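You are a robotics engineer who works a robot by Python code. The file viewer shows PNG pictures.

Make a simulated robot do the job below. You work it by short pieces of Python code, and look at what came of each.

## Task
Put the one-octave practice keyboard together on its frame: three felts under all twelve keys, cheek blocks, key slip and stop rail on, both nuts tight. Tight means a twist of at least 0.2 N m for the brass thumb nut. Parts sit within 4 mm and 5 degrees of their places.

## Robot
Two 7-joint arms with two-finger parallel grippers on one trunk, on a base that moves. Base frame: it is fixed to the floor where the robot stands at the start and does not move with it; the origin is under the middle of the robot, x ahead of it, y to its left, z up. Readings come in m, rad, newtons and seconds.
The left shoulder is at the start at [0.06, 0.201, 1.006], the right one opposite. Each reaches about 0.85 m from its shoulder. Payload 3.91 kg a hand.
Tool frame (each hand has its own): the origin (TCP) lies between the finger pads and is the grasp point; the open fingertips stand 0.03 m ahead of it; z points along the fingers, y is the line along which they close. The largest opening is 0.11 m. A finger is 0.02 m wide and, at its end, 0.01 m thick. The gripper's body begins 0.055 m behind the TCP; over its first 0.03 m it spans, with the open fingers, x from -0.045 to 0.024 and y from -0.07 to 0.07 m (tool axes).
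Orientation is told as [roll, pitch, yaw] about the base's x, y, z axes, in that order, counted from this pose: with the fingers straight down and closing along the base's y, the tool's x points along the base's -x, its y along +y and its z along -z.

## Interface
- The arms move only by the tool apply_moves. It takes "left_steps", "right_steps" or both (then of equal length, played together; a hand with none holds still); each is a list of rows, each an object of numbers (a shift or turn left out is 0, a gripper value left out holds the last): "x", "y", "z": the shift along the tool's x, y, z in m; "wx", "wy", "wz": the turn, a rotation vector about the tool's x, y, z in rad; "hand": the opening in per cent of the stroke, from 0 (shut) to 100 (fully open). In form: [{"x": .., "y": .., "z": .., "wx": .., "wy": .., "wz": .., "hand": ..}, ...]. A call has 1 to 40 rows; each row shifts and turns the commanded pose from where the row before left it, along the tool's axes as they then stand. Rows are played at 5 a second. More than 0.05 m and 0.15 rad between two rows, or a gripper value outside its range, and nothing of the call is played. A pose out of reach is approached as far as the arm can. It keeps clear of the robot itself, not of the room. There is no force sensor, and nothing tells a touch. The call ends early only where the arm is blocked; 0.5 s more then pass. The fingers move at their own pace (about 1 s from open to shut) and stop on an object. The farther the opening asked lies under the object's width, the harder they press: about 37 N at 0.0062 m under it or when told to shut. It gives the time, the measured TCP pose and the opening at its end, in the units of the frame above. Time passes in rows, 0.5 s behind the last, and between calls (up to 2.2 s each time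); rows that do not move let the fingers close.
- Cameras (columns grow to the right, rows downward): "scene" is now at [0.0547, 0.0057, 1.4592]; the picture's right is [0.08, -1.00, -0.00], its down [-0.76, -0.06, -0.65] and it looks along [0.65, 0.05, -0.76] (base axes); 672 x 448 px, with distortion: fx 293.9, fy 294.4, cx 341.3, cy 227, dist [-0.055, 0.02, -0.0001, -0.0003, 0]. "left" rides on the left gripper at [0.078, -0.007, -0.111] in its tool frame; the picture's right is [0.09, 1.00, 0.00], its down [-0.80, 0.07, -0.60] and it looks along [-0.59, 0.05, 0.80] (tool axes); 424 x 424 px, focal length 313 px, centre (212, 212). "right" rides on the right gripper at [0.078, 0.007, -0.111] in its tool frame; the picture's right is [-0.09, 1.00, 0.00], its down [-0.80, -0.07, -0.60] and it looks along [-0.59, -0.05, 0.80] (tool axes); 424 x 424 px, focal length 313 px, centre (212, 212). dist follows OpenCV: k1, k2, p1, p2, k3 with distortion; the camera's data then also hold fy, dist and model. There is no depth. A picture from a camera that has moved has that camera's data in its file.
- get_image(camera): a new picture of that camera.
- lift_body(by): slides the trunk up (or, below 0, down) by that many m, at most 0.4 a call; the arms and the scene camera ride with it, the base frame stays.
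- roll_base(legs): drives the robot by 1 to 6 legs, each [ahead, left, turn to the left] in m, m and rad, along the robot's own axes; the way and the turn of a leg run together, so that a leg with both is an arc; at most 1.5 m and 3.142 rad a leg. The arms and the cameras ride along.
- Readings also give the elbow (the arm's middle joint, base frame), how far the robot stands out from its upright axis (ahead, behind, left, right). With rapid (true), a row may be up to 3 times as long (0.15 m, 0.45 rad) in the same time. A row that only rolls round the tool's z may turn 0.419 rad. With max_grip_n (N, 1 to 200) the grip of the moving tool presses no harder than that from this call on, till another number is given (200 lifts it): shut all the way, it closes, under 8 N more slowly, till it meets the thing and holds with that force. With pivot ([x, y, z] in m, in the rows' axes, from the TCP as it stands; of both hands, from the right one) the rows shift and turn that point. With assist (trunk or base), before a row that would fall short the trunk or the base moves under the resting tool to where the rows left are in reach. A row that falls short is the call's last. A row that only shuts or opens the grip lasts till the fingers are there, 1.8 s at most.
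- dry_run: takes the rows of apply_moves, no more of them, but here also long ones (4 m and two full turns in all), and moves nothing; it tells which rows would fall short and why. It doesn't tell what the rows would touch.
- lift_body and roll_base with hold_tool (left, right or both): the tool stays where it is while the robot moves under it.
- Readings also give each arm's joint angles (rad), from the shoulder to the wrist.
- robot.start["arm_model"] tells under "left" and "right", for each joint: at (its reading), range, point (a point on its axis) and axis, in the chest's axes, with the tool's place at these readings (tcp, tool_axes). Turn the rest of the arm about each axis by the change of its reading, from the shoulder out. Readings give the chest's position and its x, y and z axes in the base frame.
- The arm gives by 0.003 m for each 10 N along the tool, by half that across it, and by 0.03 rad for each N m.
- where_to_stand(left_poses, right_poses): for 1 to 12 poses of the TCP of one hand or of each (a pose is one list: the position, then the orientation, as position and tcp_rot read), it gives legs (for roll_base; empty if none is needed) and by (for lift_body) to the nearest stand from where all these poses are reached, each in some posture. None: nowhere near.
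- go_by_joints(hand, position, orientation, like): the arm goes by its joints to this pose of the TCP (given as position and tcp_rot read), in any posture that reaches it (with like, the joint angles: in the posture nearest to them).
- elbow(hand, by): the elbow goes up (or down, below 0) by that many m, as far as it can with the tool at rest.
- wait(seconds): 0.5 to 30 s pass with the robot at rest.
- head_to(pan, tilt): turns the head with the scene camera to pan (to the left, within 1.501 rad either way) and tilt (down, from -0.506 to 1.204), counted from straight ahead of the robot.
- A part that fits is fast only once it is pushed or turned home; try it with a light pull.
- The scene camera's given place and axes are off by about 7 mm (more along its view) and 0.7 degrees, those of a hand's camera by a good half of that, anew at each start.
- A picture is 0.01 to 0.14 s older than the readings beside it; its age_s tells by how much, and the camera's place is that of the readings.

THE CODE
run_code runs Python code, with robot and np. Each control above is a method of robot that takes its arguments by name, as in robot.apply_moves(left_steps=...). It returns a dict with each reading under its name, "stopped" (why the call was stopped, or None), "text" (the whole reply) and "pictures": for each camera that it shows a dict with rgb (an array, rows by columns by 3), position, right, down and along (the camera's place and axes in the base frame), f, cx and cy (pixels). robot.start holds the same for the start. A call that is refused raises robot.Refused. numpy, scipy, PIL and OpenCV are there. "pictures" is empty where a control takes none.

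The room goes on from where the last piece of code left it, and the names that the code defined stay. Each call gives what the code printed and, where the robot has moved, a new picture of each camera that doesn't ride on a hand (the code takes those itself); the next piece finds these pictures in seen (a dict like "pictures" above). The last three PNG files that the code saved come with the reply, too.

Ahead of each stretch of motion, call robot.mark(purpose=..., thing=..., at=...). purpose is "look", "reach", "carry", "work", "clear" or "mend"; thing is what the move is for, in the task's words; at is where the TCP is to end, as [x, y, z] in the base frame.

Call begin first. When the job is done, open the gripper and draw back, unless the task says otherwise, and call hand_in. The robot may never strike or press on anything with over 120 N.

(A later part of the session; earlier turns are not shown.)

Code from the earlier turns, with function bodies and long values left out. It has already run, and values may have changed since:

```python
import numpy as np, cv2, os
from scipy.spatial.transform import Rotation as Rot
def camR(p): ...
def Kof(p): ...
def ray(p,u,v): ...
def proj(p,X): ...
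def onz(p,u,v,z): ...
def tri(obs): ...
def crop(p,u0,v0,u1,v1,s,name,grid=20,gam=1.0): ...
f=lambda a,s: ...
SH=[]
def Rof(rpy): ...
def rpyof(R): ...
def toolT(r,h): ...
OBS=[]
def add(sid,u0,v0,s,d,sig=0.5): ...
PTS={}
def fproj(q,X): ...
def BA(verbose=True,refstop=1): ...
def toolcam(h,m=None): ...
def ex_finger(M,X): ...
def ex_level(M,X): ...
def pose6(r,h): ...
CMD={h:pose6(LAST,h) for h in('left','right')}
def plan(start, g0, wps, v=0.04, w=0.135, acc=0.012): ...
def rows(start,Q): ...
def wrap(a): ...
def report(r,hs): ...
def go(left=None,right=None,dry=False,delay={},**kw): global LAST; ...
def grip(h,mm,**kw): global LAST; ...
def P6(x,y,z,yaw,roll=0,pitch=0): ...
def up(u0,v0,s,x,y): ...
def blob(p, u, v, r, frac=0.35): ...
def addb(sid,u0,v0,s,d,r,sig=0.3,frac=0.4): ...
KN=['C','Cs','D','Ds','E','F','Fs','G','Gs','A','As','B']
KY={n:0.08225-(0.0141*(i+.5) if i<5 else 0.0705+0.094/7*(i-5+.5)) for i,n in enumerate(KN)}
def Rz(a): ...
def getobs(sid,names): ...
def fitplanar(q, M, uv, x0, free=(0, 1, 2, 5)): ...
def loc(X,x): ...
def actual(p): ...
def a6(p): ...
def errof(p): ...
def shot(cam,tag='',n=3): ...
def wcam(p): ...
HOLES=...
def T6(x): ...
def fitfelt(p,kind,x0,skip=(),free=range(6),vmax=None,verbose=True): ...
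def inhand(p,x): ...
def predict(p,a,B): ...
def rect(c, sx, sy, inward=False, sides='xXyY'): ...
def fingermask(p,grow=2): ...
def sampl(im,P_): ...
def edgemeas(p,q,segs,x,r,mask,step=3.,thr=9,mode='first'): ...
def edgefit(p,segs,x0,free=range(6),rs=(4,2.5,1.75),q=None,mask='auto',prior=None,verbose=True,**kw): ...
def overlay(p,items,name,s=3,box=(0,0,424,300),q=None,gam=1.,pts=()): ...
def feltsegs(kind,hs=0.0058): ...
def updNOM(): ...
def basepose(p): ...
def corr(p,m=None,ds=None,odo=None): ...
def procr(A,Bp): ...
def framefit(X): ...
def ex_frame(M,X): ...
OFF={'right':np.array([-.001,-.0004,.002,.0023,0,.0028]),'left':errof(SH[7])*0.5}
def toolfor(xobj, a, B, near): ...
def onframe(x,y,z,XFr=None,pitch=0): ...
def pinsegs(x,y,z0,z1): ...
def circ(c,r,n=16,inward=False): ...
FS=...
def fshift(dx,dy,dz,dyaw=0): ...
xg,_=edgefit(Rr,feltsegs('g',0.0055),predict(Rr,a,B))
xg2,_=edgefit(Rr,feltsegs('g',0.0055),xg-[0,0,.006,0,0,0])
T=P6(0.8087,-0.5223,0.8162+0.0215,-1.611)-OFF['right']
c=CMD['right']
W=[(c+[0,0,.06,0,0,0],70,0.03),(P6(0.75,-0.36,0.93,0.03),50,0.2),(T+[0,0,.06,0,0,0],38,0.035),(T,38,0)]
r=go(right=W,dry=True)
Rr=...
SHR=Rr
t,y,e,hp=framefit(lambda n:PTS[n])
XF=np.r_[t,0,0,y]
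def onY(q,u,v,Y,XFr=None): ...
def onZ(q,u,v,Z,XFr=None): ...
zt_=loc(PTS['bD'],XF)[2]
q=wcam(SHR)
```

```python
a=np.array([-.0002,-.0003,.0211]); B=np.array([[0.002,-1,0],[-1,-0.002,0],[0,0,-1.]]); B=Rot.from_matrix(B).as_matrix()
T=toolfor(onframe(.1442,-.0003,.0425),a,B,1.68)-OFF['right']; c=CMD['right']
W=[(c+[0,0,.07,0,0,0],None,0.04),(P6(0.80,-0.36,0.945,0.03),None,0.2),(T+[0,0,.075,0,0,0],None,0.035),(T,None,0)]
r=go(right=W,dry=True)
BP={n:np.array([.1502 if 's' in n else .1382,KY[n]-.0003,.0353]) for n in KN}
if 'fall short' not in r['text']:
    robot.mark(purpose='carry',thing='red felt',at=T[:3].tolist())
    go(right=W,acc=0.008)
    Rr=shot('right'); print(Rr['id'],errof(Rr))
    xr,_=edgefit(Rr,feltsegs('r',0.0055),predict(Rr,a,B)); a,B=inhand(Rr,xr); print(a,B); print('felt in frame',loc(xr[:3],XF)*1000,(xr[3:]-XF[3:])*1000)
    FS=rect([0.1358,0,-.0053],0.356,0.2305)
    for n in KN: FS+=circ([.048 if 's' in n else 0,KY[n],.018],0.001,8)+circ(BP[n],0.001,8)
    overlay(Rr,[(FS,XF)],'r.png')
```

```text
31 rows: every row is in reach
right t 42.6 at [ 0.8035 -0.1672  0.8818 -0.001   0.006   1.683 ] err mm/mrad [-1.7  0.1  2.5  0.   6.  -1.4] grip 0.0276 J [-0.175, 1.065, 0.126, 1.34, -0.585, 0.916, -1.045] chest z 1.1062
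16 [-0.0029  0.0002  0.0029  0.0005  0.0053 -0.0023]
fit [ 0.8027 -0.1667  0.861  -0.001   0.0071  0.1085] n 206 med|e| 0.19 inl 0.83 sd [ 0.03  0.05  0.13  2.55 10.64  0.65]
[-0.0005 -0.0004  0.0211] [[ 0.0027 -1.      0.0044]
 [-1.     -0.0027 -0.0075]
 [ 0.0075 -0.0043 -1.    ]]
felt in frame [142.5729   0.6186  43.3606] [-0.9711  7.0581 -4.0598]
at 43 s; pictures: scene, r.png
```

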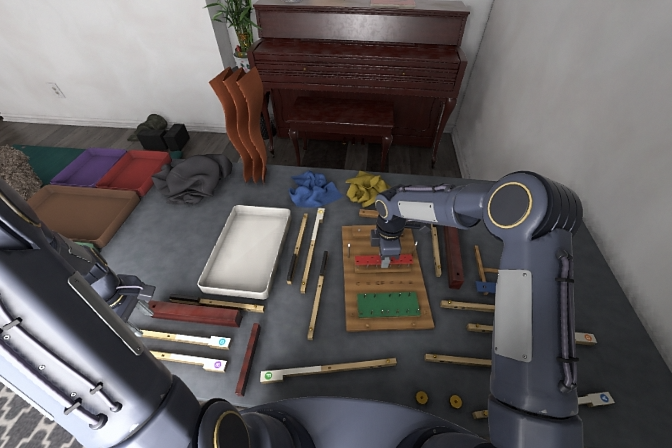

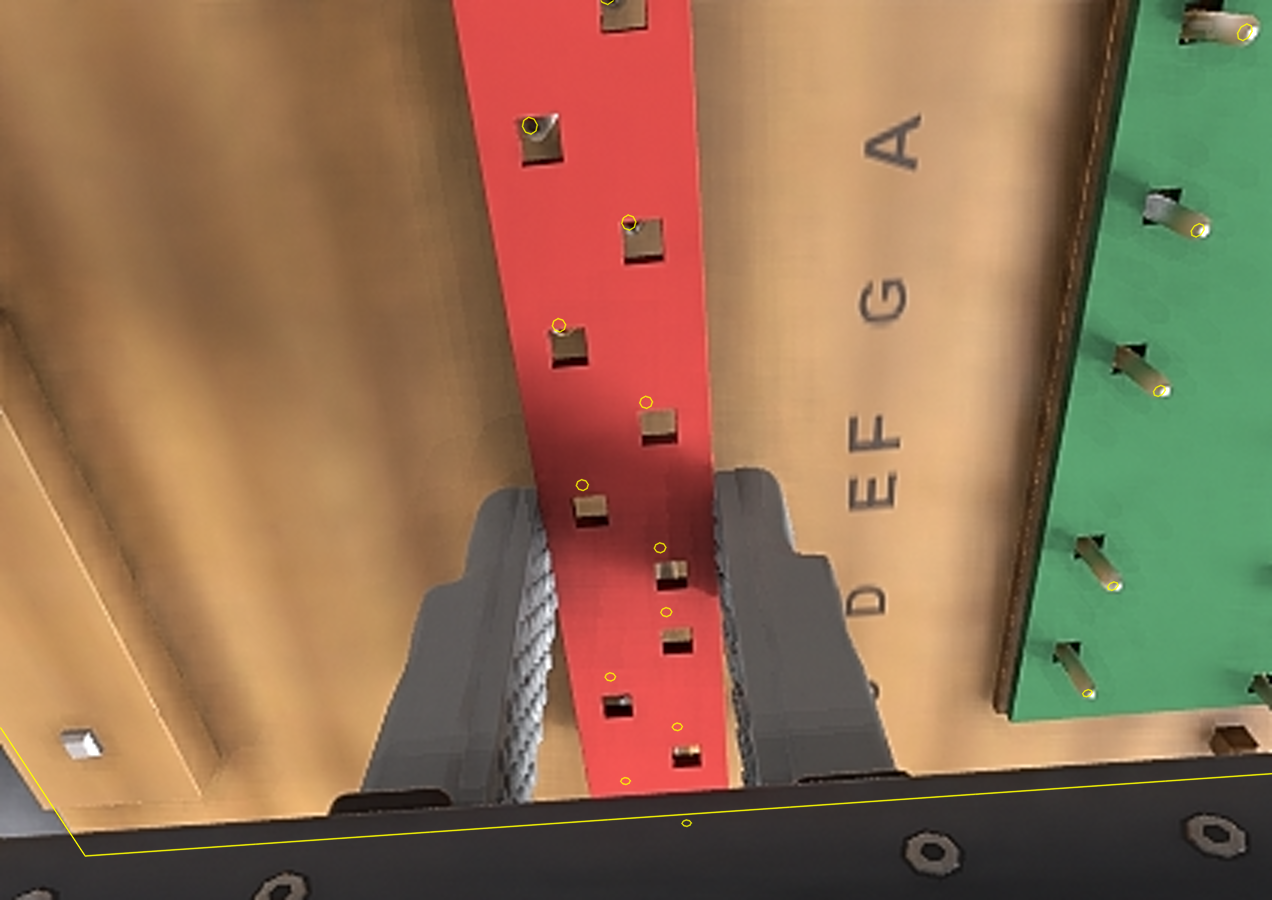

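```python
def compose(xa,xb):
    t,R=T6(xa);u,S_=T6(xb); return np.r_[t+R@u,Rot.from_matrix(R@S_).as_euler('xyz')]
def rel(xa,xb):
    t,R=T6(xa);u,S_=T6(xb); return np.r_[R.T@(u-t),Rot.from_matrix(R.T@S_).as_euler('xyz')]
def tfsegs(segs,x):
    t,R=T6(x); return [(R@s[0]+t,R@s[1]+t,R@s[2])+tuple(s[3:]) for s in segs]
x,_=edgefit(SH[14],feltsegs('g',0.0055),xg2,q=corr(SH[14]),free=(0,1,2,5)); x[3:5]=0; GIN=rel(XF,x); GIN[3:5]=0; print('green in frame',GIN*1000)
GS=tfsegs(rect([0,0,0],0.068,0.1645),GIN)
for m in HOLES['g'].values(): GS+=tfsegs(rect(m,0.0055,0.0055,True),GIN)
xf,_=edgefit(Rr,GS,XF,free=(0,1,2,5),prior=np.array([.002,.002,.0007,1,1,.003])); print(rel(XF,xf)*1000, 'red',rel(xf,xr)*1000)
FS2=GS+sum([circ(BP[n],0.002,12) for n in KN],[])+sum([circ([.048,KY[n],.018],0.001,8) for n in KN if 's' in n],[])
overlay(Rr,[(FS2,xf)],'a.png',s=9,box=(150,0,250,130),gam=.7)
overlay(Rr,[(FS2,xf)],'b.png',s=5,box=(320,0,424,260),gam=.9)
crop(Rr,0,200,90,285,10,'c.png',grid=10)
```

```text
fit [ 0.6851 -0.181   0.8204  0.0032 -0.0046  0.1139] n 229 med|e| 0.2 inl 0.78 sd [0.02 0.04 0.07 0.47]
green in frame [24.0872 -0.4351  2.7526  0.      0.      1.2889]
fit [ 0.6603 -0.1834  0.8183  0.      0.      0.1129] n 147 med|e| 0.12 inl 0.9 sd [0.07 0.08 0.13 0.57]
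[-0.8461 -0.031   0.6502  0.      0.      0.3445] red [143.4192   0.6002  42.7104  -0.9711   7.0581  -4.4043]
at 43 s; pictures: a.png, b.png, c.png
```

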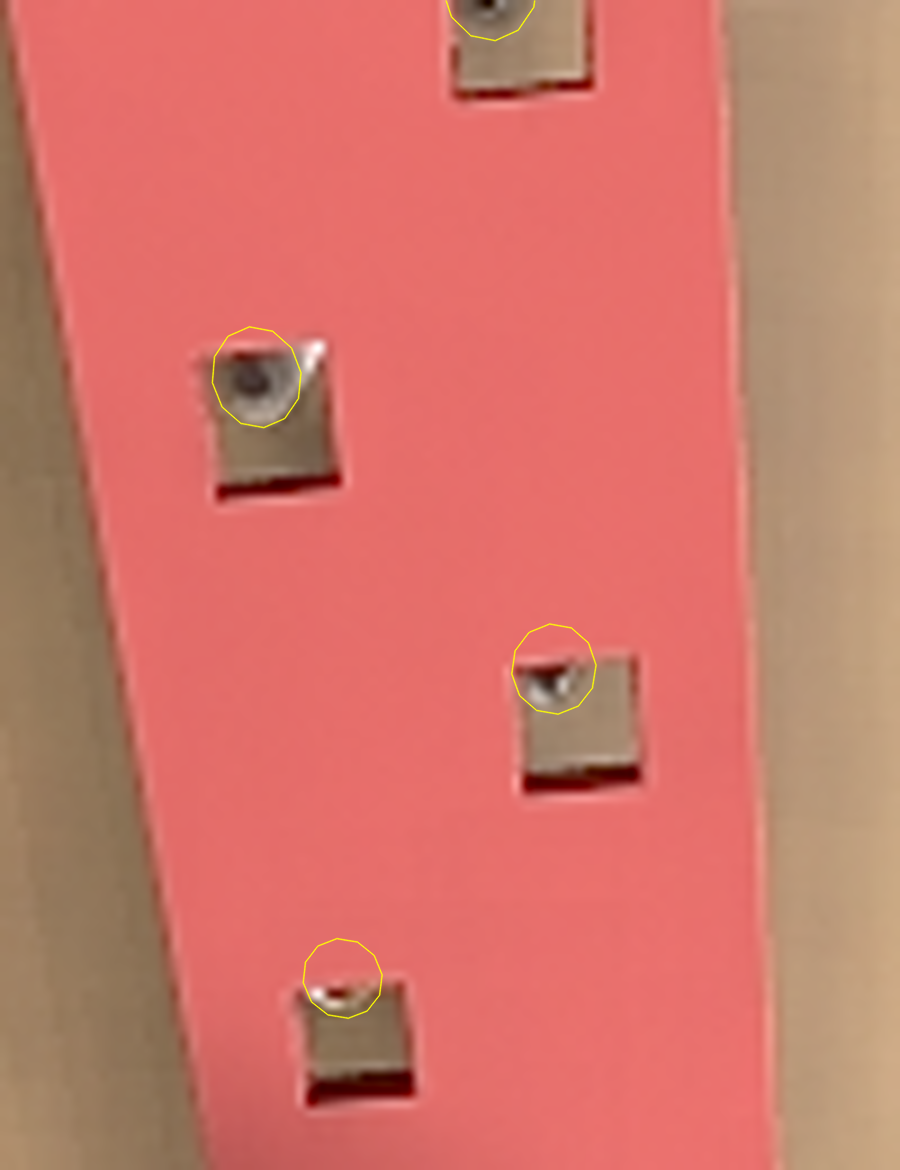

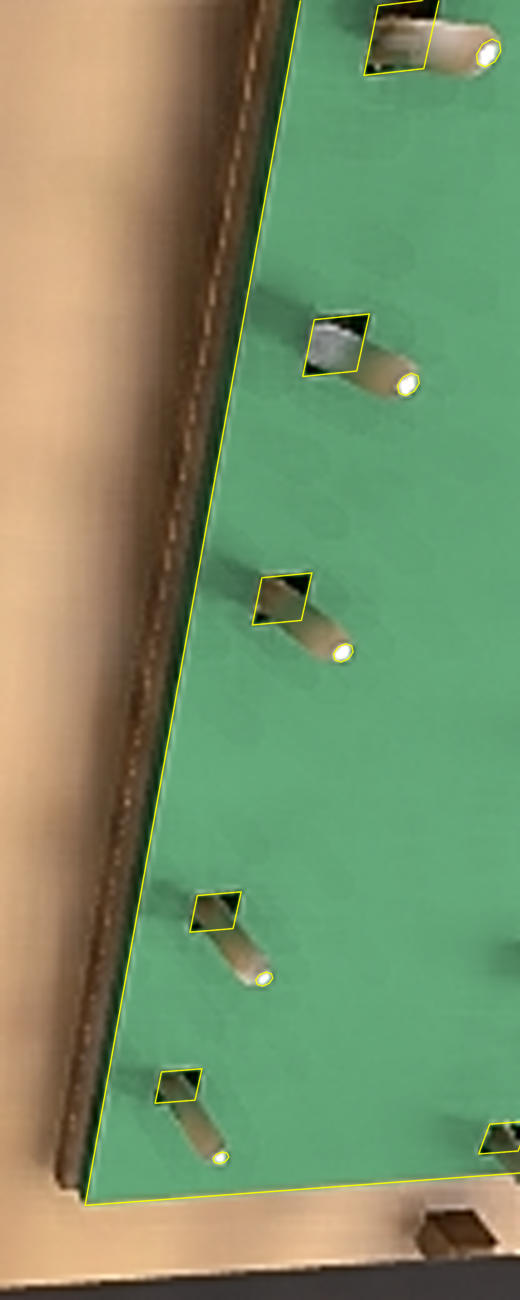

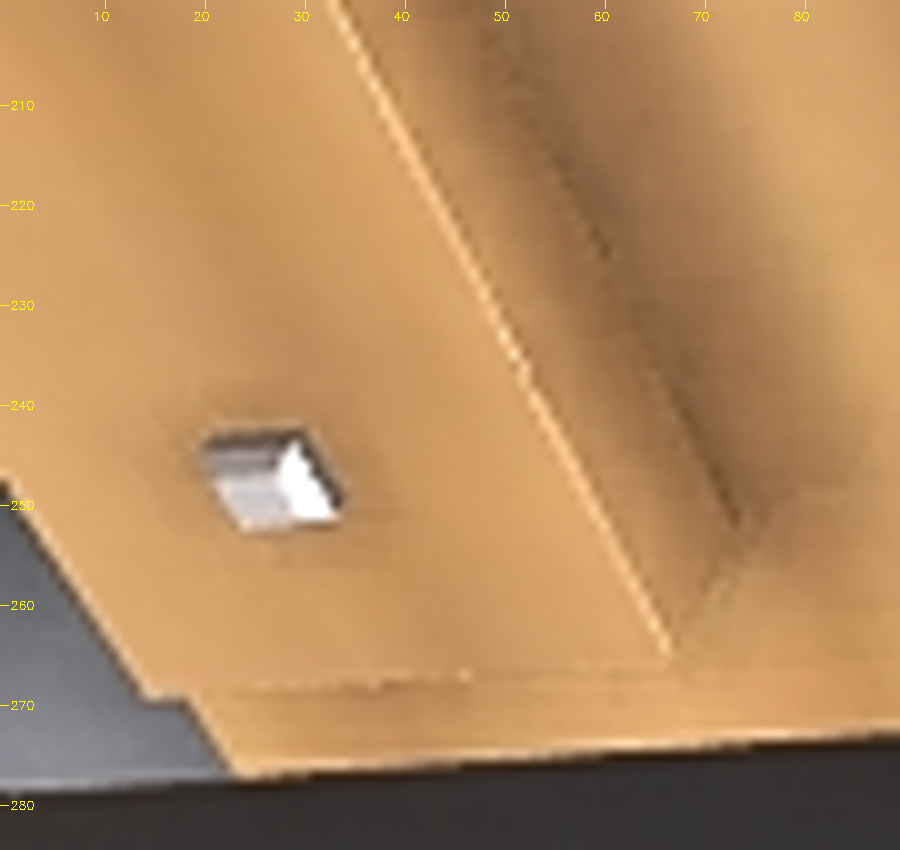

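```python
BP={n:np.array([.1503 if 's' in n else .1383,KY[n],.0353]) for n in KN}
SH16=Rr; XF16=xf
T=CMD['right']+fshift(.0009,-.0006,-.0252,0.004)
robot.mark(purpose='carry',thing='red felt',at=T[:3].tolist())
go(right=[(CMD['right']+fshift(.0009,-.0006,-.003,0.004),None,0.002),(T,None,0)],v=0.004,acc=0.002)
Rr=shot('right'); print(Rr['id'],errof(Rr))
xr,_=edgefit(Rr,feltsegs('r',0.0055),predict(Rr,a,B)); a2,B2=inhand(Rr,xr); print(a2,B2)
xf,_=edgefit(Rr,GS,XF,free=(0,1,2,5),prior=np.array([.002,.002,.0007,1,1,.003])); print(rel(XF,xf)*1000, 'red',rel(xf,xr)*1000)
crop(Rr,0,0,424,300,3,'r.png',gam=0.9)
```

```text
right t 44.7 at [ 0.8043 -0.1677  0.8551  0.002   0.007   1.69  ] err mm/mrad [-1.9  0.1  1.   3.   7.   1.6] grip 0.0276 J [-0.164, 1.117, 0.113, 1.323, -0.599, 0.88, -1.049] chest z 1.1062
17 [-0.0025 -0.0001  0.0022  0.0031  0.0069  0.0007]
fit [ 0.804  -0.1677  0.8353 -0.0018 -0.0124  0.1161] n 198 med|e| 0.22 inl 0.75 sd [ 0.03  0.06  0.15  3.17 15.56  0.58]
[-0.0004 -0.0003  0.0209] [[ 0.0022 -1.      0.0051]
 [-0.9999 -0.0022  0.0144]
 [-0.0144 -0.0051 -0.9999]]
fit [ 0.6602 -0.1836  0.8181  0.      0.      0.1127] n 99 med|e| 0.11 inl 0.93 sd [0.16 0.12 0.27 0.57]
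[-0.9278 -0.2196  0.4559  0.      0.      0.136 ] red [144.687   -0.3011  17.2134  -1.7751 -12.3658   3.4221]
at 45 s; pictures: scene, r.png
```

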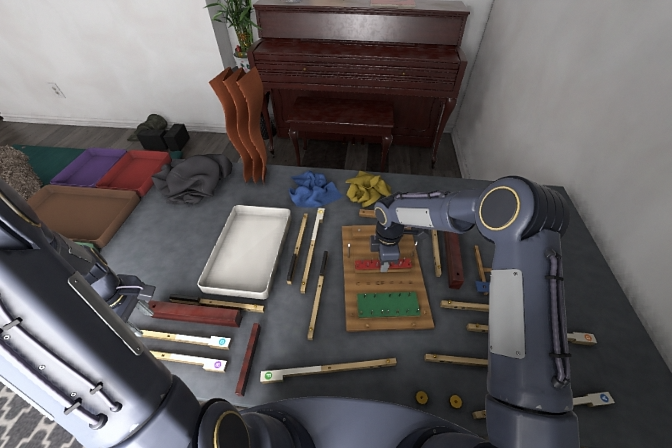

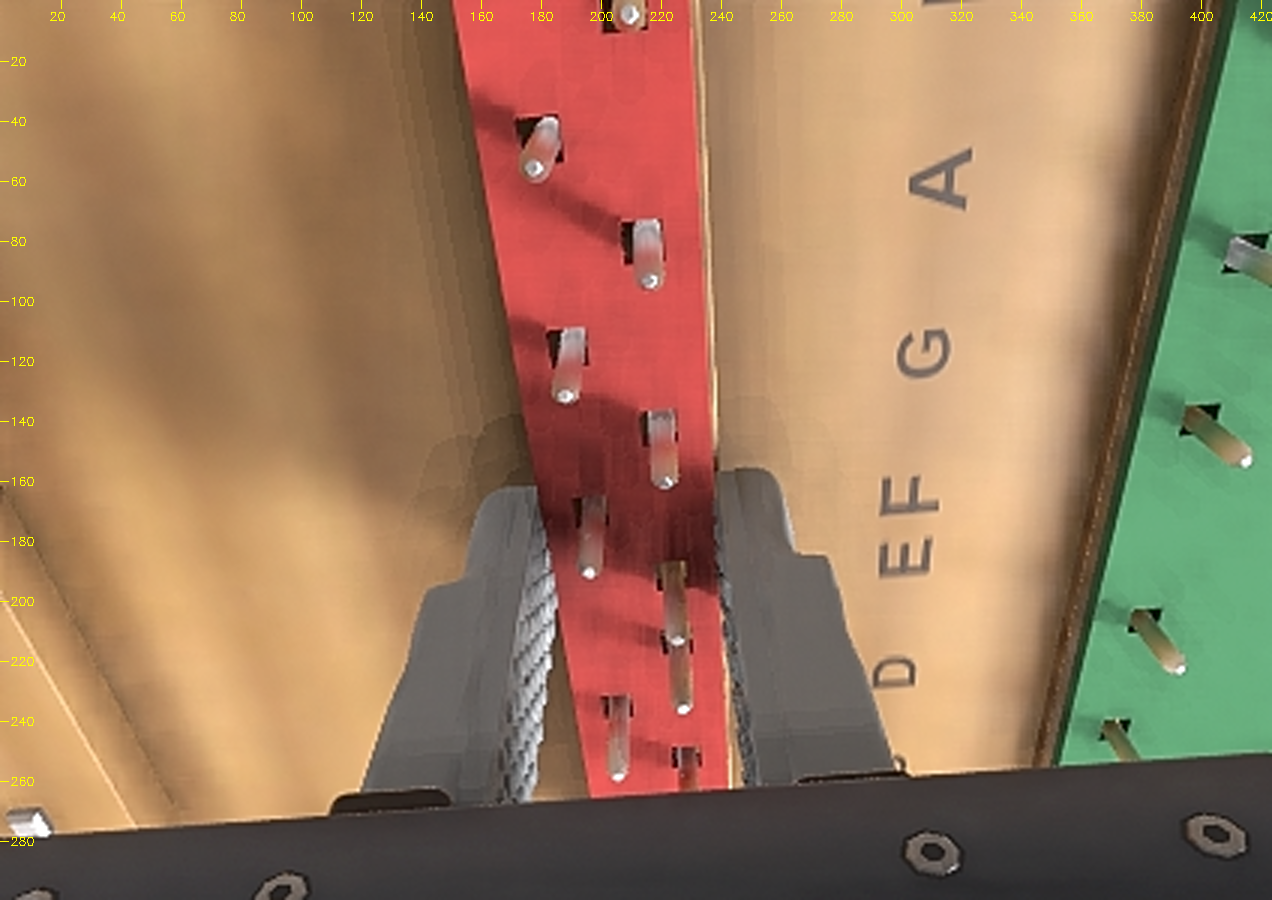

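```python
robot.mark(purpose='clear',thing='red felt',at=CMD['right'][:3].tolist())
grip('right',40)
Rr=shot('right'); print(Rr['id'],errof(Rr))
PR=np.array([.002,.002,.0007,1,1,.003])
xf,_=edgefit(Rr,GS,XF,free=(0,1,2,5),prior=PR)
x0=xr-[0,0,.005,0,0,0]; x0[3:5]=0
xr2,_=edgefit(Rr,feltsegs('r',0.0055),x0,free=(0,1,2,5)); RIN=rel(xf,xr2); print(rel(XF,xf)*1000,'red',RIN*1000)
overlay(Rr,[(feltsegs('r',0.0055),xr2),(sum([circ(BP[n],0.001,8) for n in KN],[]),xf)],'r.png')
add(16,0,200,10,dict(pegL=(253,495),kbFL=(670,660)),0.4)
add(16,0,0,3,dict(fAs=(1250,33),fGs=(1203,231),fFs=(1165,391),fDs=(1118,586)),0.35)
add(17,0,0,3,dict(fFs=(1246,461),fDs=(1180,669),bAs=(534,168),bA=(650,281),bGs=(566,396),bG=(667,482),bFs=(589,572),bF=(678,640),bE=(683,709),bDs=(618,775),bB=(630,14)),0.35)
BA(False); t,y,e,hp=framefit(lambda n:PTS[n]); XF=np.r_[t,0,0,y]; print(XF,np.degrees(y),hp)
for n in ['pegL','pegR','kbFL']+['b'+k for k in KN]:
    if n in PTS: print(n,loc(PTS[n],XF)*1000)
q=corr(SH[16]); zk=loc(PTS['kbFL'],XF)[2]
for n,(x_,y_) in dict(kbBL=(143,697),kbfront=(338,0),kbback=(0,475),pegb1=(199,447),pegb2=(305,428),pegb3=(346,503)).items(): print(n,onZ(q,*up(0,200,10,x_,y_),zk)*1000)
crop(SH[15],40,30,110,90,12,'a.png',grid=10,gam=.7)
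```

```text
right t 45.5 at [ 0.8062 -0.1671  0.8569  0.002  -0.001   1.691 ] err mm/mrad [-0.   0.7  2.8  3.  -1.   2.6] grip 0.0402 J [-0.159, 1.115, 0.119, 1.323, -0.593, 0.878, -1.054] chest z 1.1062
18 [-0.0014  0.0006  0.0027  0.0022 -0.0006  0.0015]
fit [ 0.6607 -0.1834  0.818   0.      0.      0.1132] n 98 med|e| 0.1 inl 0.93 sd [0.15 0.12 0.24 0.59]
fit [ 0.8041 -0.1674  0.8305  0.      0.      0.1098] n 234 med|e| 0.27 inl 0.69 sd [0.03 0.05 0.13 0.53]
[-0.4149 -0.0435  0.3533  0.      0.      0.5998] red [144.3026  -0.2941  12.508    0.       0.      -3.4104]
[ 0.6609 -0.1834  0.8177  0.      0.      0.1125] 6.448024480215828 0.0180357805352932
pegL [282.3415  59.9002  12.0595]
pegR [279.6723 -60.1591  12.0589]
kbFL [261.3912  82.1153   8.5489]
bD [137.9321  46.6564  35.2813]
bDs [150.1466  32.5298  35.6285]
bE [138.1605  18.8883  35.5581]
bF [138.0503   4.8744  35.6936]
bFs [150.1344  -8.7365  35.9715]
bG [137.8525 -21.9367  35.7442]
bGs [149.9165 -35.3934  35.8687]
bA [137.9581 -48.6271  35.5728]
bAs [149.9745 -62.0348  35.286 ]
bB [137.8288 -75.4697  35.3153]
kbBL [303.306   81.9962   8.5489]
kbfront [260.7509  21.5263   8.5489]
kbback [302.9228  58.9783   8.5489]
pegb1 [287.3339  57.7831   8.5489]
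pegb2 [278.9477  56.7782   8.5489]
pegb3 [279.1445  64.0783   8.5489]
at 46 s; pictures: scene, r.png, a.png
```

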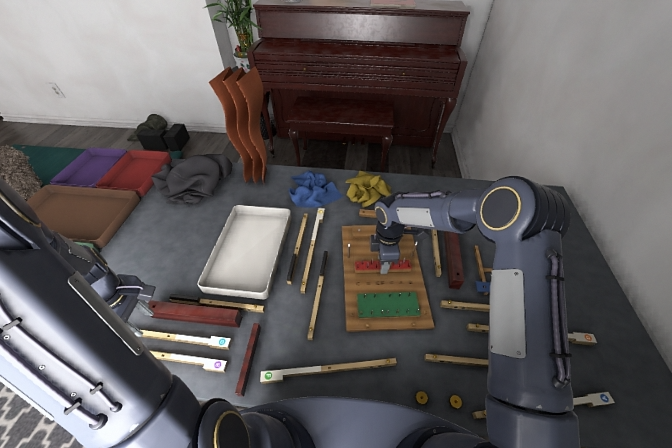

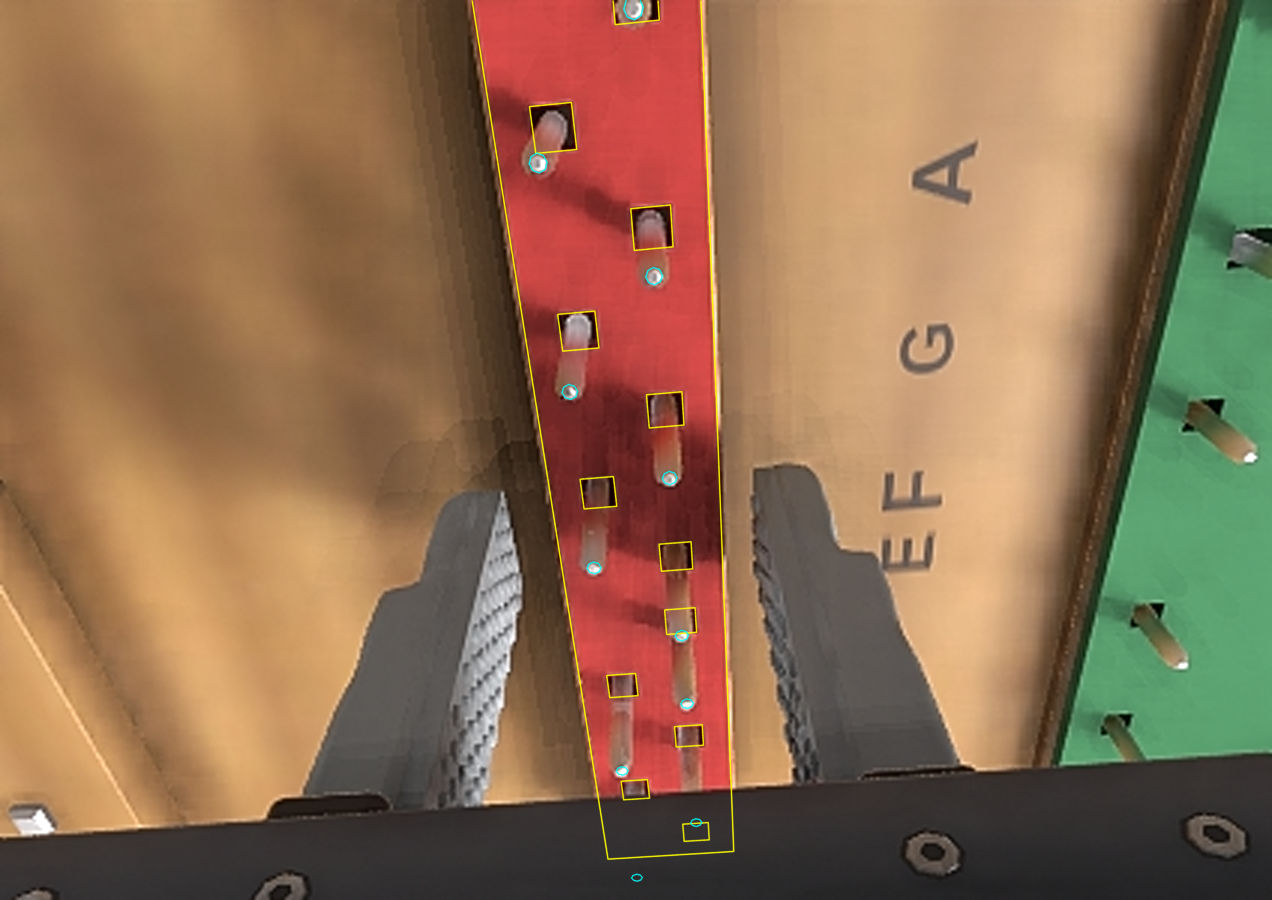

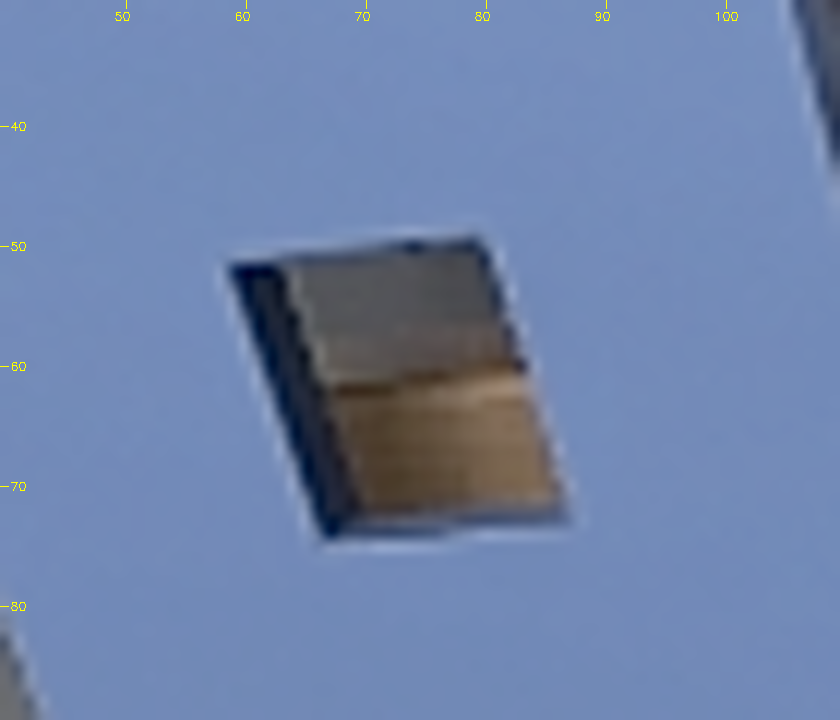

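```python
RIN[3:5]=0
RS=tfsegs(feltsegs('r',0.0055),RIN)
BLS=rect([0,0,0],0.032,0.1645)+rect([0,.06,0],.0087,.0087,True)+rect([0,-.06,0],.0087,.0087,True)
for sid in(8,10,15):
    xb,_=edgefit(SH[sid],BLS,[0.7602,-0.5195,0.8165,0,0,-0.035],free=(0,1,2,5),q=corr(SH[sid]),prior=np.array([.003,.003,.001,1,1,.02]))
xb=np.array([0.7602,-0.5197,0.8166,0,0,xb[5]])
T=P6(xb[0],xb[1],xb[2]+0.0222,xb[5]+np.pi/2)-OFF['right']; c=CMD['right']
W=[(c+[0,0,.06,0,0,0],None,0.03),(T+[0,0,.075,0,0,0],42,0.04),(T,42,0)]
r=go(right=W,dry=True)
if 'fall short' not in r['text']:
    robot.mark(purpose='reach',thing='blue felt',at=T[:3].tolist())
    go(right=W,acc=0.009)
    Rr=shot('right'); print(Rr['id'],errof(Rr))
    xb,_=edgefit(Rr,BLS,xb,free=(0,1,2,5)); a,B=inhand(Rr,xb); print(a,B)
    overlay(Rr,[(BLS,xb)],'r.png')
```

```text
fit [ 0.7595 -0.5199  0.8165  0.      0.     -0.0386] n 97 med|e| 0.04 inl 1.0 sd [0.24 0.34 0.38 0.77]
fit [ 0.7598 -0.5201  0.8165  0.      0.     -0.036 ] n 149 med|e| 0.08 inl 0.97 sd [0.15 0.04 0.32 0.6 ]
fit [ 0.7595 -0.5195  0.8162  0.      0.     -0.0417] n 107 med|e| 0.11 inl 1.0 sd [0.09 0.05 0.17 0.71]
15 rows: every row is in reach
right t 49.9 at [ 0.7616 -0.5182  0.8406  0.     -0.001   1.533 ] err mm/mrad [ 0.3  1.2  3.8  1.  -1.   4.9] grip 0.0423 J [0.504, 0.88, 0.082, 1.382, -0.539, 0.796, -1.628] chest z 1.1056
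19 [-0.0008  0.0014  0.0046  0.0011 -0.0007  0.0048]
fit [ 0.7595 -0.5182  0.8174  0.      0.     -0.0399] n 149 med|e| 0.14 inl 0.89 sd [0.02 0.05 0.16 0.49]
[0.0002 0.0009 0.024 ] [[ 0.0019 -1.     -0.0007]
 [-1.     -0.0019  0.0001]
 [-0.0001  0.0007 -1.    ]]
at 50 s; pictures: scene, r.png
```

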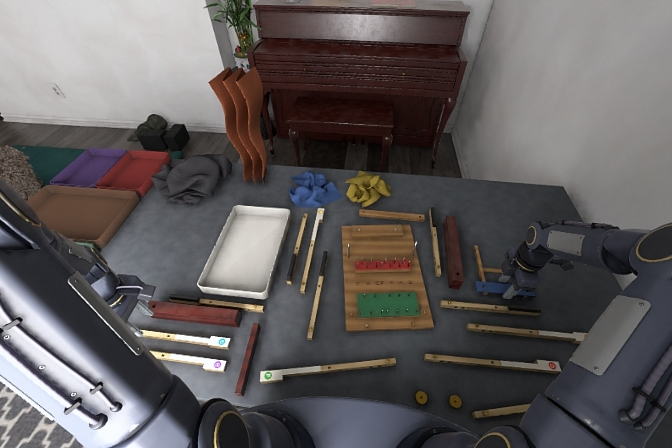

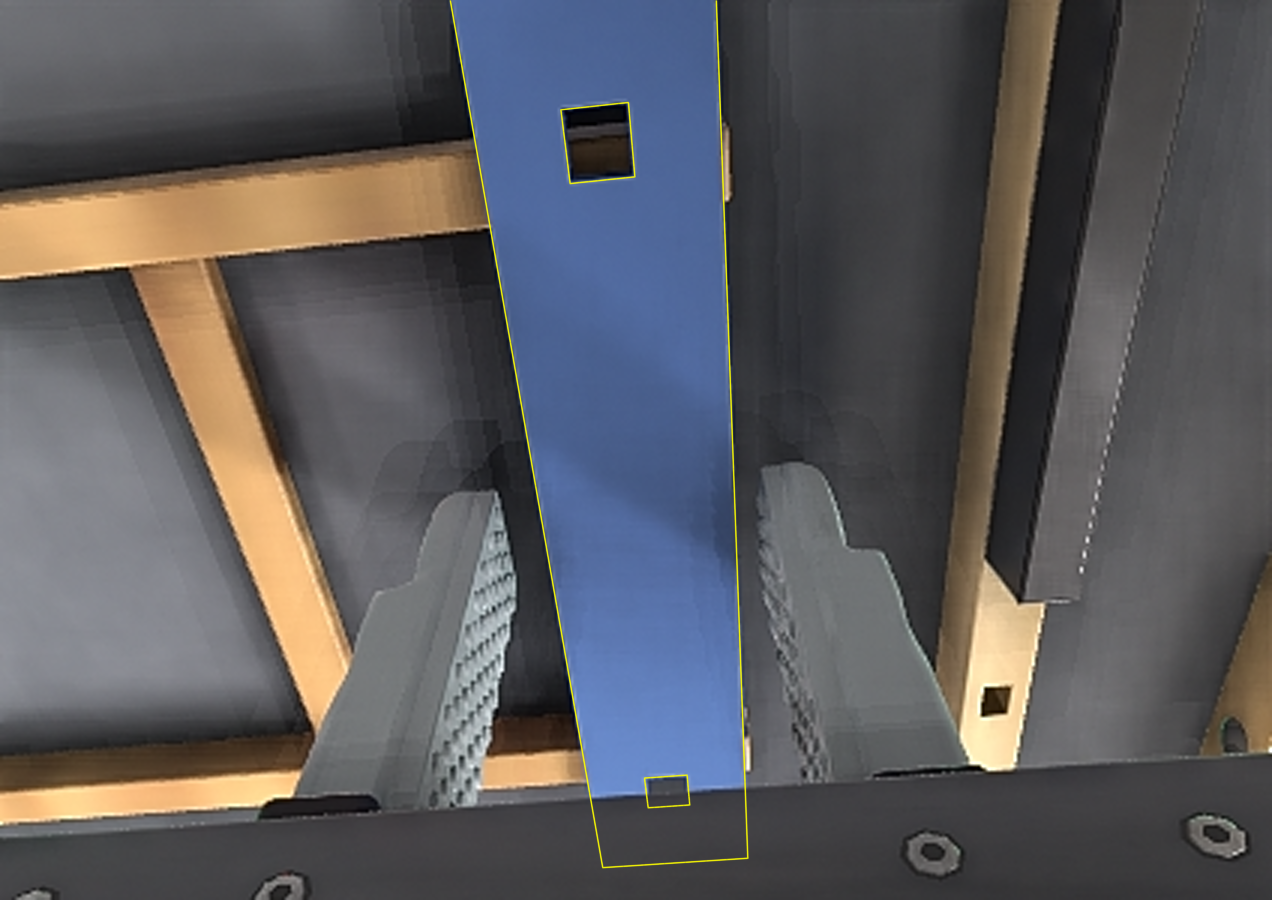

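```python
robot.mark(purpose='reach',thing='blue felt',at=(CMD['right'][:3]).tolist())
go(right=[(CMD['right']+[-.0007,0,-.001,0,0,0],38,0)])
grip('right',0,max_grip_n=12)
a=np.array([0.0002,-.0003,.023])
T=toolfor(onframe(.282,0,.020,pitch=-0.052),a,B,1.68)-OFF['right']; c=CMD['right']
W=[(c+[0,0,.075,0,0,0],None,0.04),(P6(0.885,-0.32,0.94,1.62,0,-0.03),None,0.1),(T+[-.003,0,.06,0,0,0],None,0.035),(T,None,0)]
r=go(right=W,dry=True)
if 'fall short' not in r['text']:
    robot.mark(purpose='carry',thing='blue felt',at=T[:3].tolist())
    go(right=W,acc=0.007)
    Rr=shot('right'); print(Rr['id'],errof(Rr))
    xb,_=edgefit(Rr,BLS,predict(Rr,a,B),prior=np.array([.003,.003,.003,.03,.01,.01])); a,B=inhand(Rr,xb); print(a,B); print('felt in frame',rel(XF,xb)*1000)
    KS=rect([.282,0,.0086],.042,.1645)+rect([.282,.06,.012],.005,.005)+rect([.282,-.06,.012],.005,.005)+rect([0.1358,0,-.0053],0.356,0.2305)
    overlay(Rr,[(BLS,xb),(KS+RS,XF)],'r.png')
```

```text
right t 50.6 at [ 0.7596 -0.5188  0.8386  0.     -0.001   1.533 ] err mm/mrad [-1.   0.6  2.8  1.  -1.   4.9] grip 0.0394 J [0.504, 0.88, 0.08, 1.386, -0.539, 0.791, -1.627] chest z 1.1056
right t 51.6 at [ 0.7599 -0.5184  0.8389 -0.002  -0.003   1.533 ] err mm/mrad [-0.7  1.   3.1 -1.  -3.   4.9] grip 0.0316 J [0.504, 0.88, 0.08, 1.388, -0.539, 0.787, -1.627] chest z 1.1056
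17 rows: every row is in reach
right t 56.5 at [ 0.9402 -0.1494  0.8616 -0.054   0.001   1.692 ] err mm/mrad [-0.5  2.   2.9 -1.1  1.6  7.7] grip 0.0316 J [-0.185, 1.515, 0.145, 0.41, -0.517, 1.269, -1.342] chest z 1.106
20 [-0.0018  0.0019  0.003  -0.      0.0018  0.0065]
fit [ 0.9406 -0.1493  0.8387  0.0061 -0.054   0.1192] n 117 med|e| 0.18 inl 0.9 sd [0.03 0.08 0.16 2.6  9.74 0.57]
[-0.     -0.0004  0.023 ] [[ 0.0009 -1.      0.0072]
 [-1.     -0.0009  0.001 ]
 [-0.001  -0.0072 -1.    ]]
felt in frame [281.6801   2.447   21.0036   6.0572 -53.9877   6.6846]
at 56 s; pictures: scene, r.png
```

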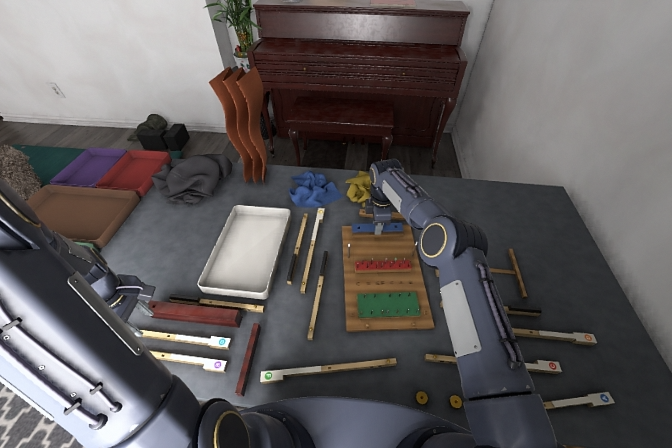

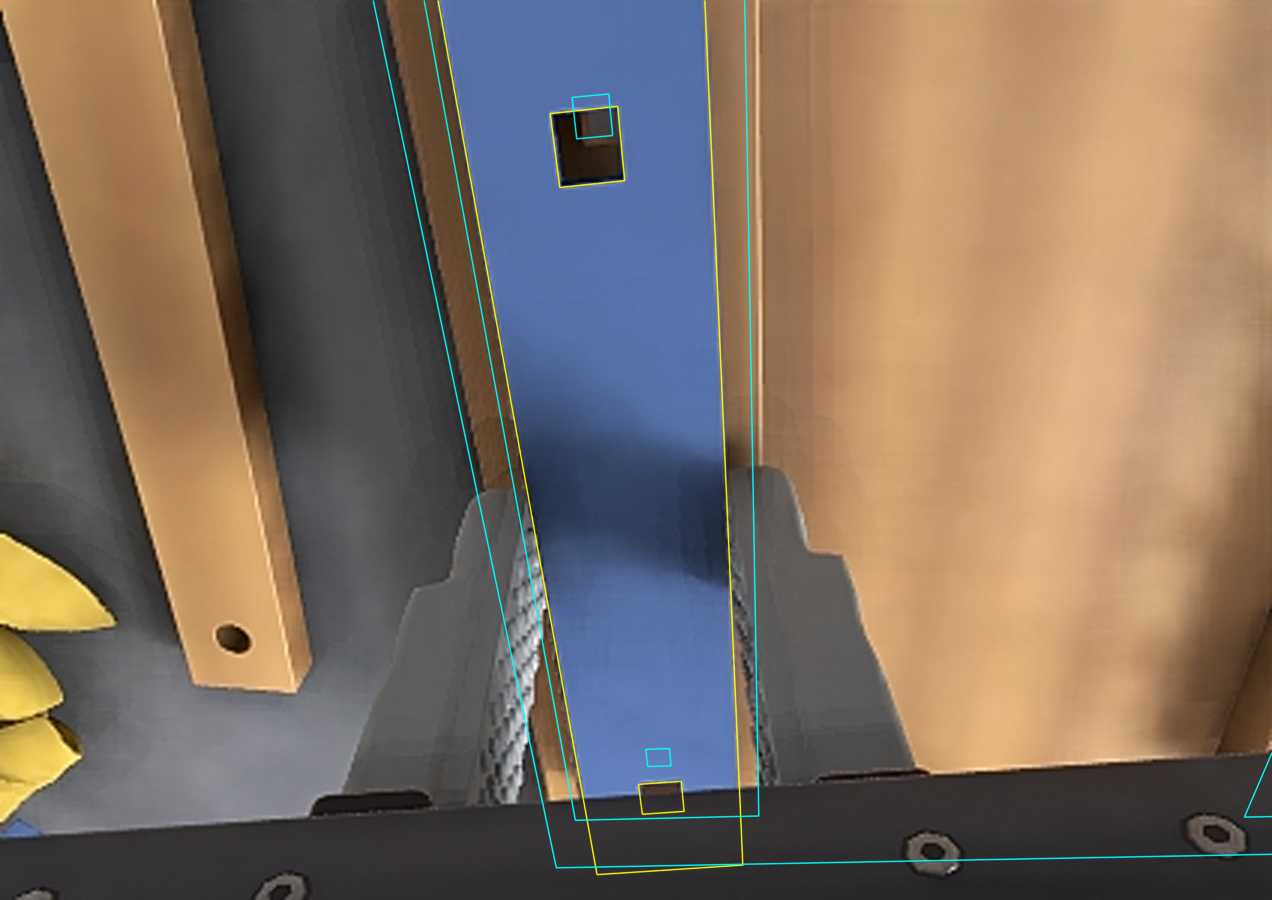

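```python
crop(Rr,170,20,225,75,16,'a.png',grid=10,gam=.5)
q=wcam(Rr)
for n,(x_,y_,z) in dict(f1=(758,5,.0086),f2=(762,455,.0086),b1=(386,5,-.0053),b2=(485,480,-.0053)).items(): print(n,onZ(q,*up(0,0,3,x_,y_),z)*1000)
crop(Rr,110,0,270,170,6,'b.png',grid=10,gam=.7)
```

```text
f1 [259.2218 -70.512    8.6   ]
f2 [259.3162  -6.5858   8.6   ]
b1 [312.0122 -74.4568  -5.3   ]
b2 [311.6658   1.9246  -5.3   ]
at 56 s; pictures: a.png, b.png
```

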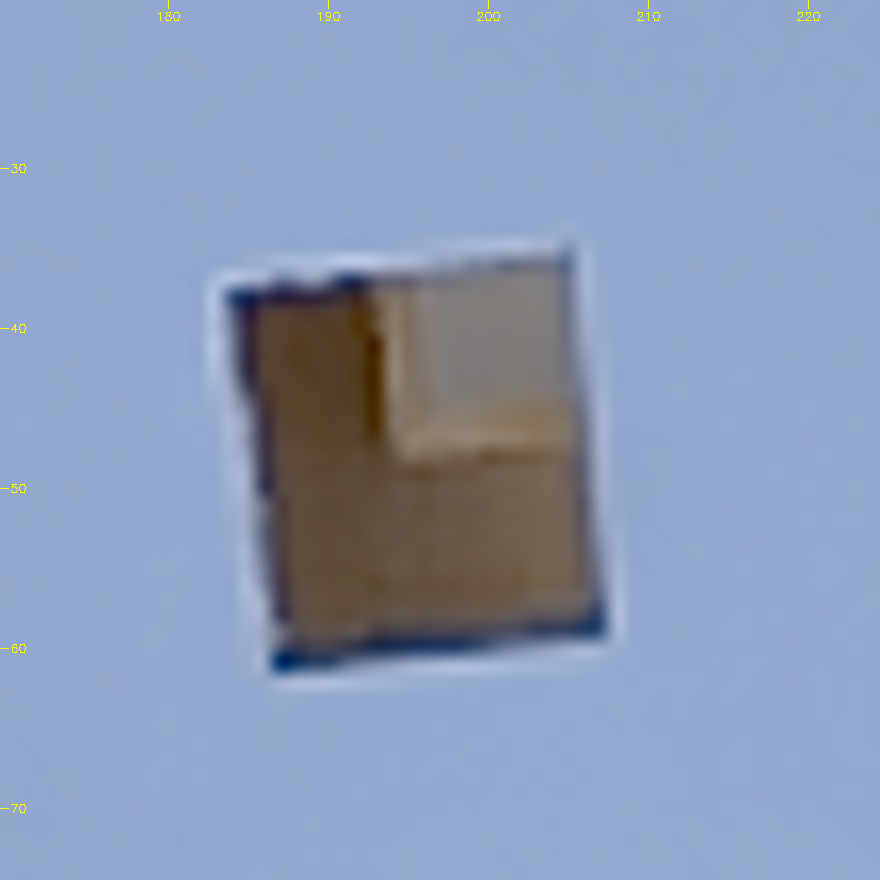

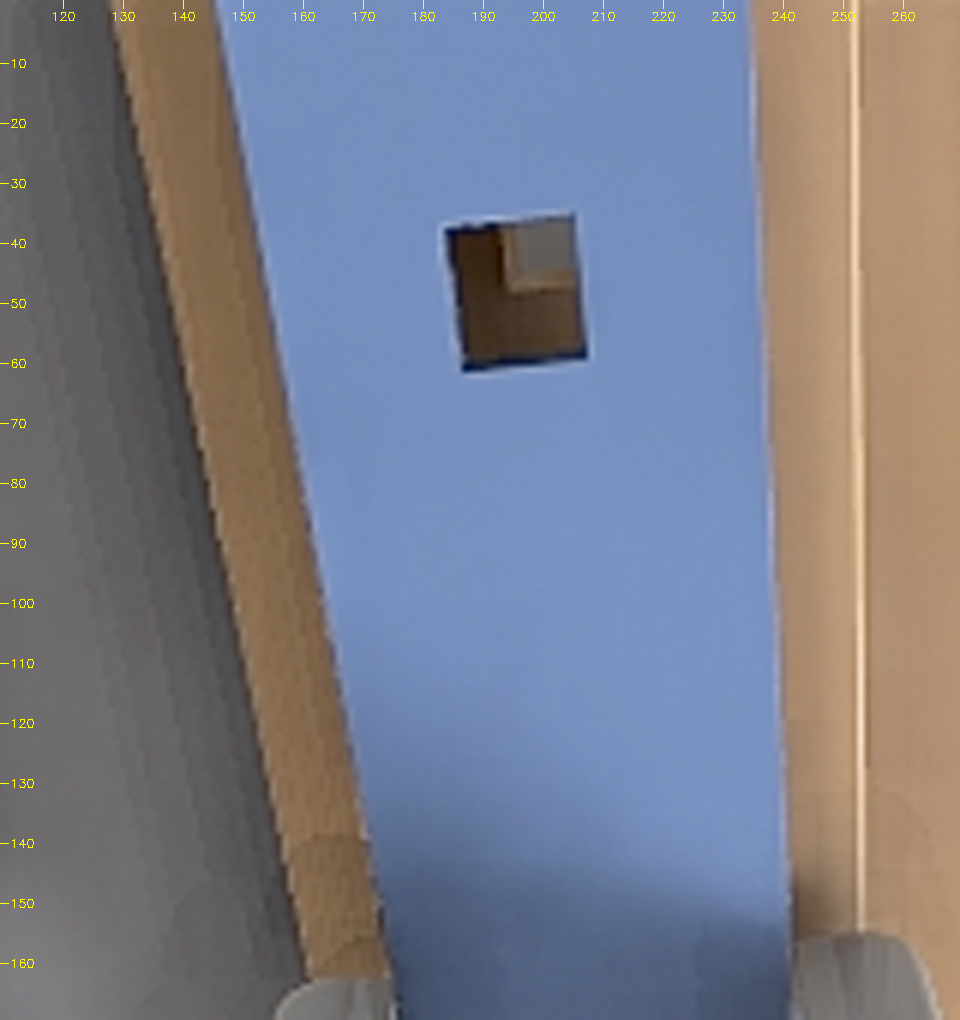

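```python
pc=onZ(q,*up(170,20,16,394,464),.0105); pt=onZ(q,*up(170,20,16,432,410),.012); print(pc*1000,pt*1000)
cen=pc-[.00365,.00365,0]; print('peg centre',cen*1000)
fr=rel(XF,xb)
want=np.array([(cen[0]+0.2803)/2,cen[1]+0.06]); d=want-fr[:2]; print(want*1000,d*1000)
T=CMD['right']+fshift(d[0],d[1],0.0152-fr[2],-fr[5]+0.001)
robot.mark(purpose='carry',thing='blue felt',at=T[:3].tolist())
go(right=[(CMD['right']+fshift(d[0],d[1],-.002,-fr[5]+0.001),None,0.001),(T,None,0)],v=0.002,acc=0.0015)
Rr=shot('right'); print(Rr['id'],errof(Rr))
xb,_=edgefit(Rr,BLS,predict(Rr,a,B),prior=np.array([.003,.003,.003,.03,.01,.01])); print(inhand(Rr,xb)[0]); print('felt in frame',rel(XF,xb)*1000)
q=wcam(Rr)
overlay(Rr,[(BLS,xb),(KS+RS,XF)],'r.png'); crop(Rr,170,20,225,75,16,'a.png',grid=10,gam=.5)
```

```text
[283.7953 -56.18    10.5   ] [282.4869 -57.5658  12.    ]
peg centre [280.1453 -59.83    10.5   ]
[280.2227   0.17  ] [-1.4575 -2.277 ]
right t 57.9 at [ 0.9379 -0.1528  0.8564 -0.05    0.003   1.683 ] err mm/mrad [-1.7  1.   3.5  2.9  3.6  4.4] grip 0.0316 J [-0.176, 1.511, 0.141, 0.435, -0.517, 1.253, -1.332] chest z 1.106
21 [-0.0023  0.0012  0.0041  0.0024  0.0029  0.0041]
fit [ 0.9388 -0.1525  0.8339  0.0035 -0.0525  0.1111] n 117 med|e| 0.13 inl 0.93 sd [0.03 0.07 0.15 2.39 9.86 0.52]
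[-0.     -0.0004  0.0232]
felt in frame [279.6087  -0.5386  16.1642   3.4639 -52.5471  -1.4858]
at 58 s; pictures: scene, r.png, a.png
```

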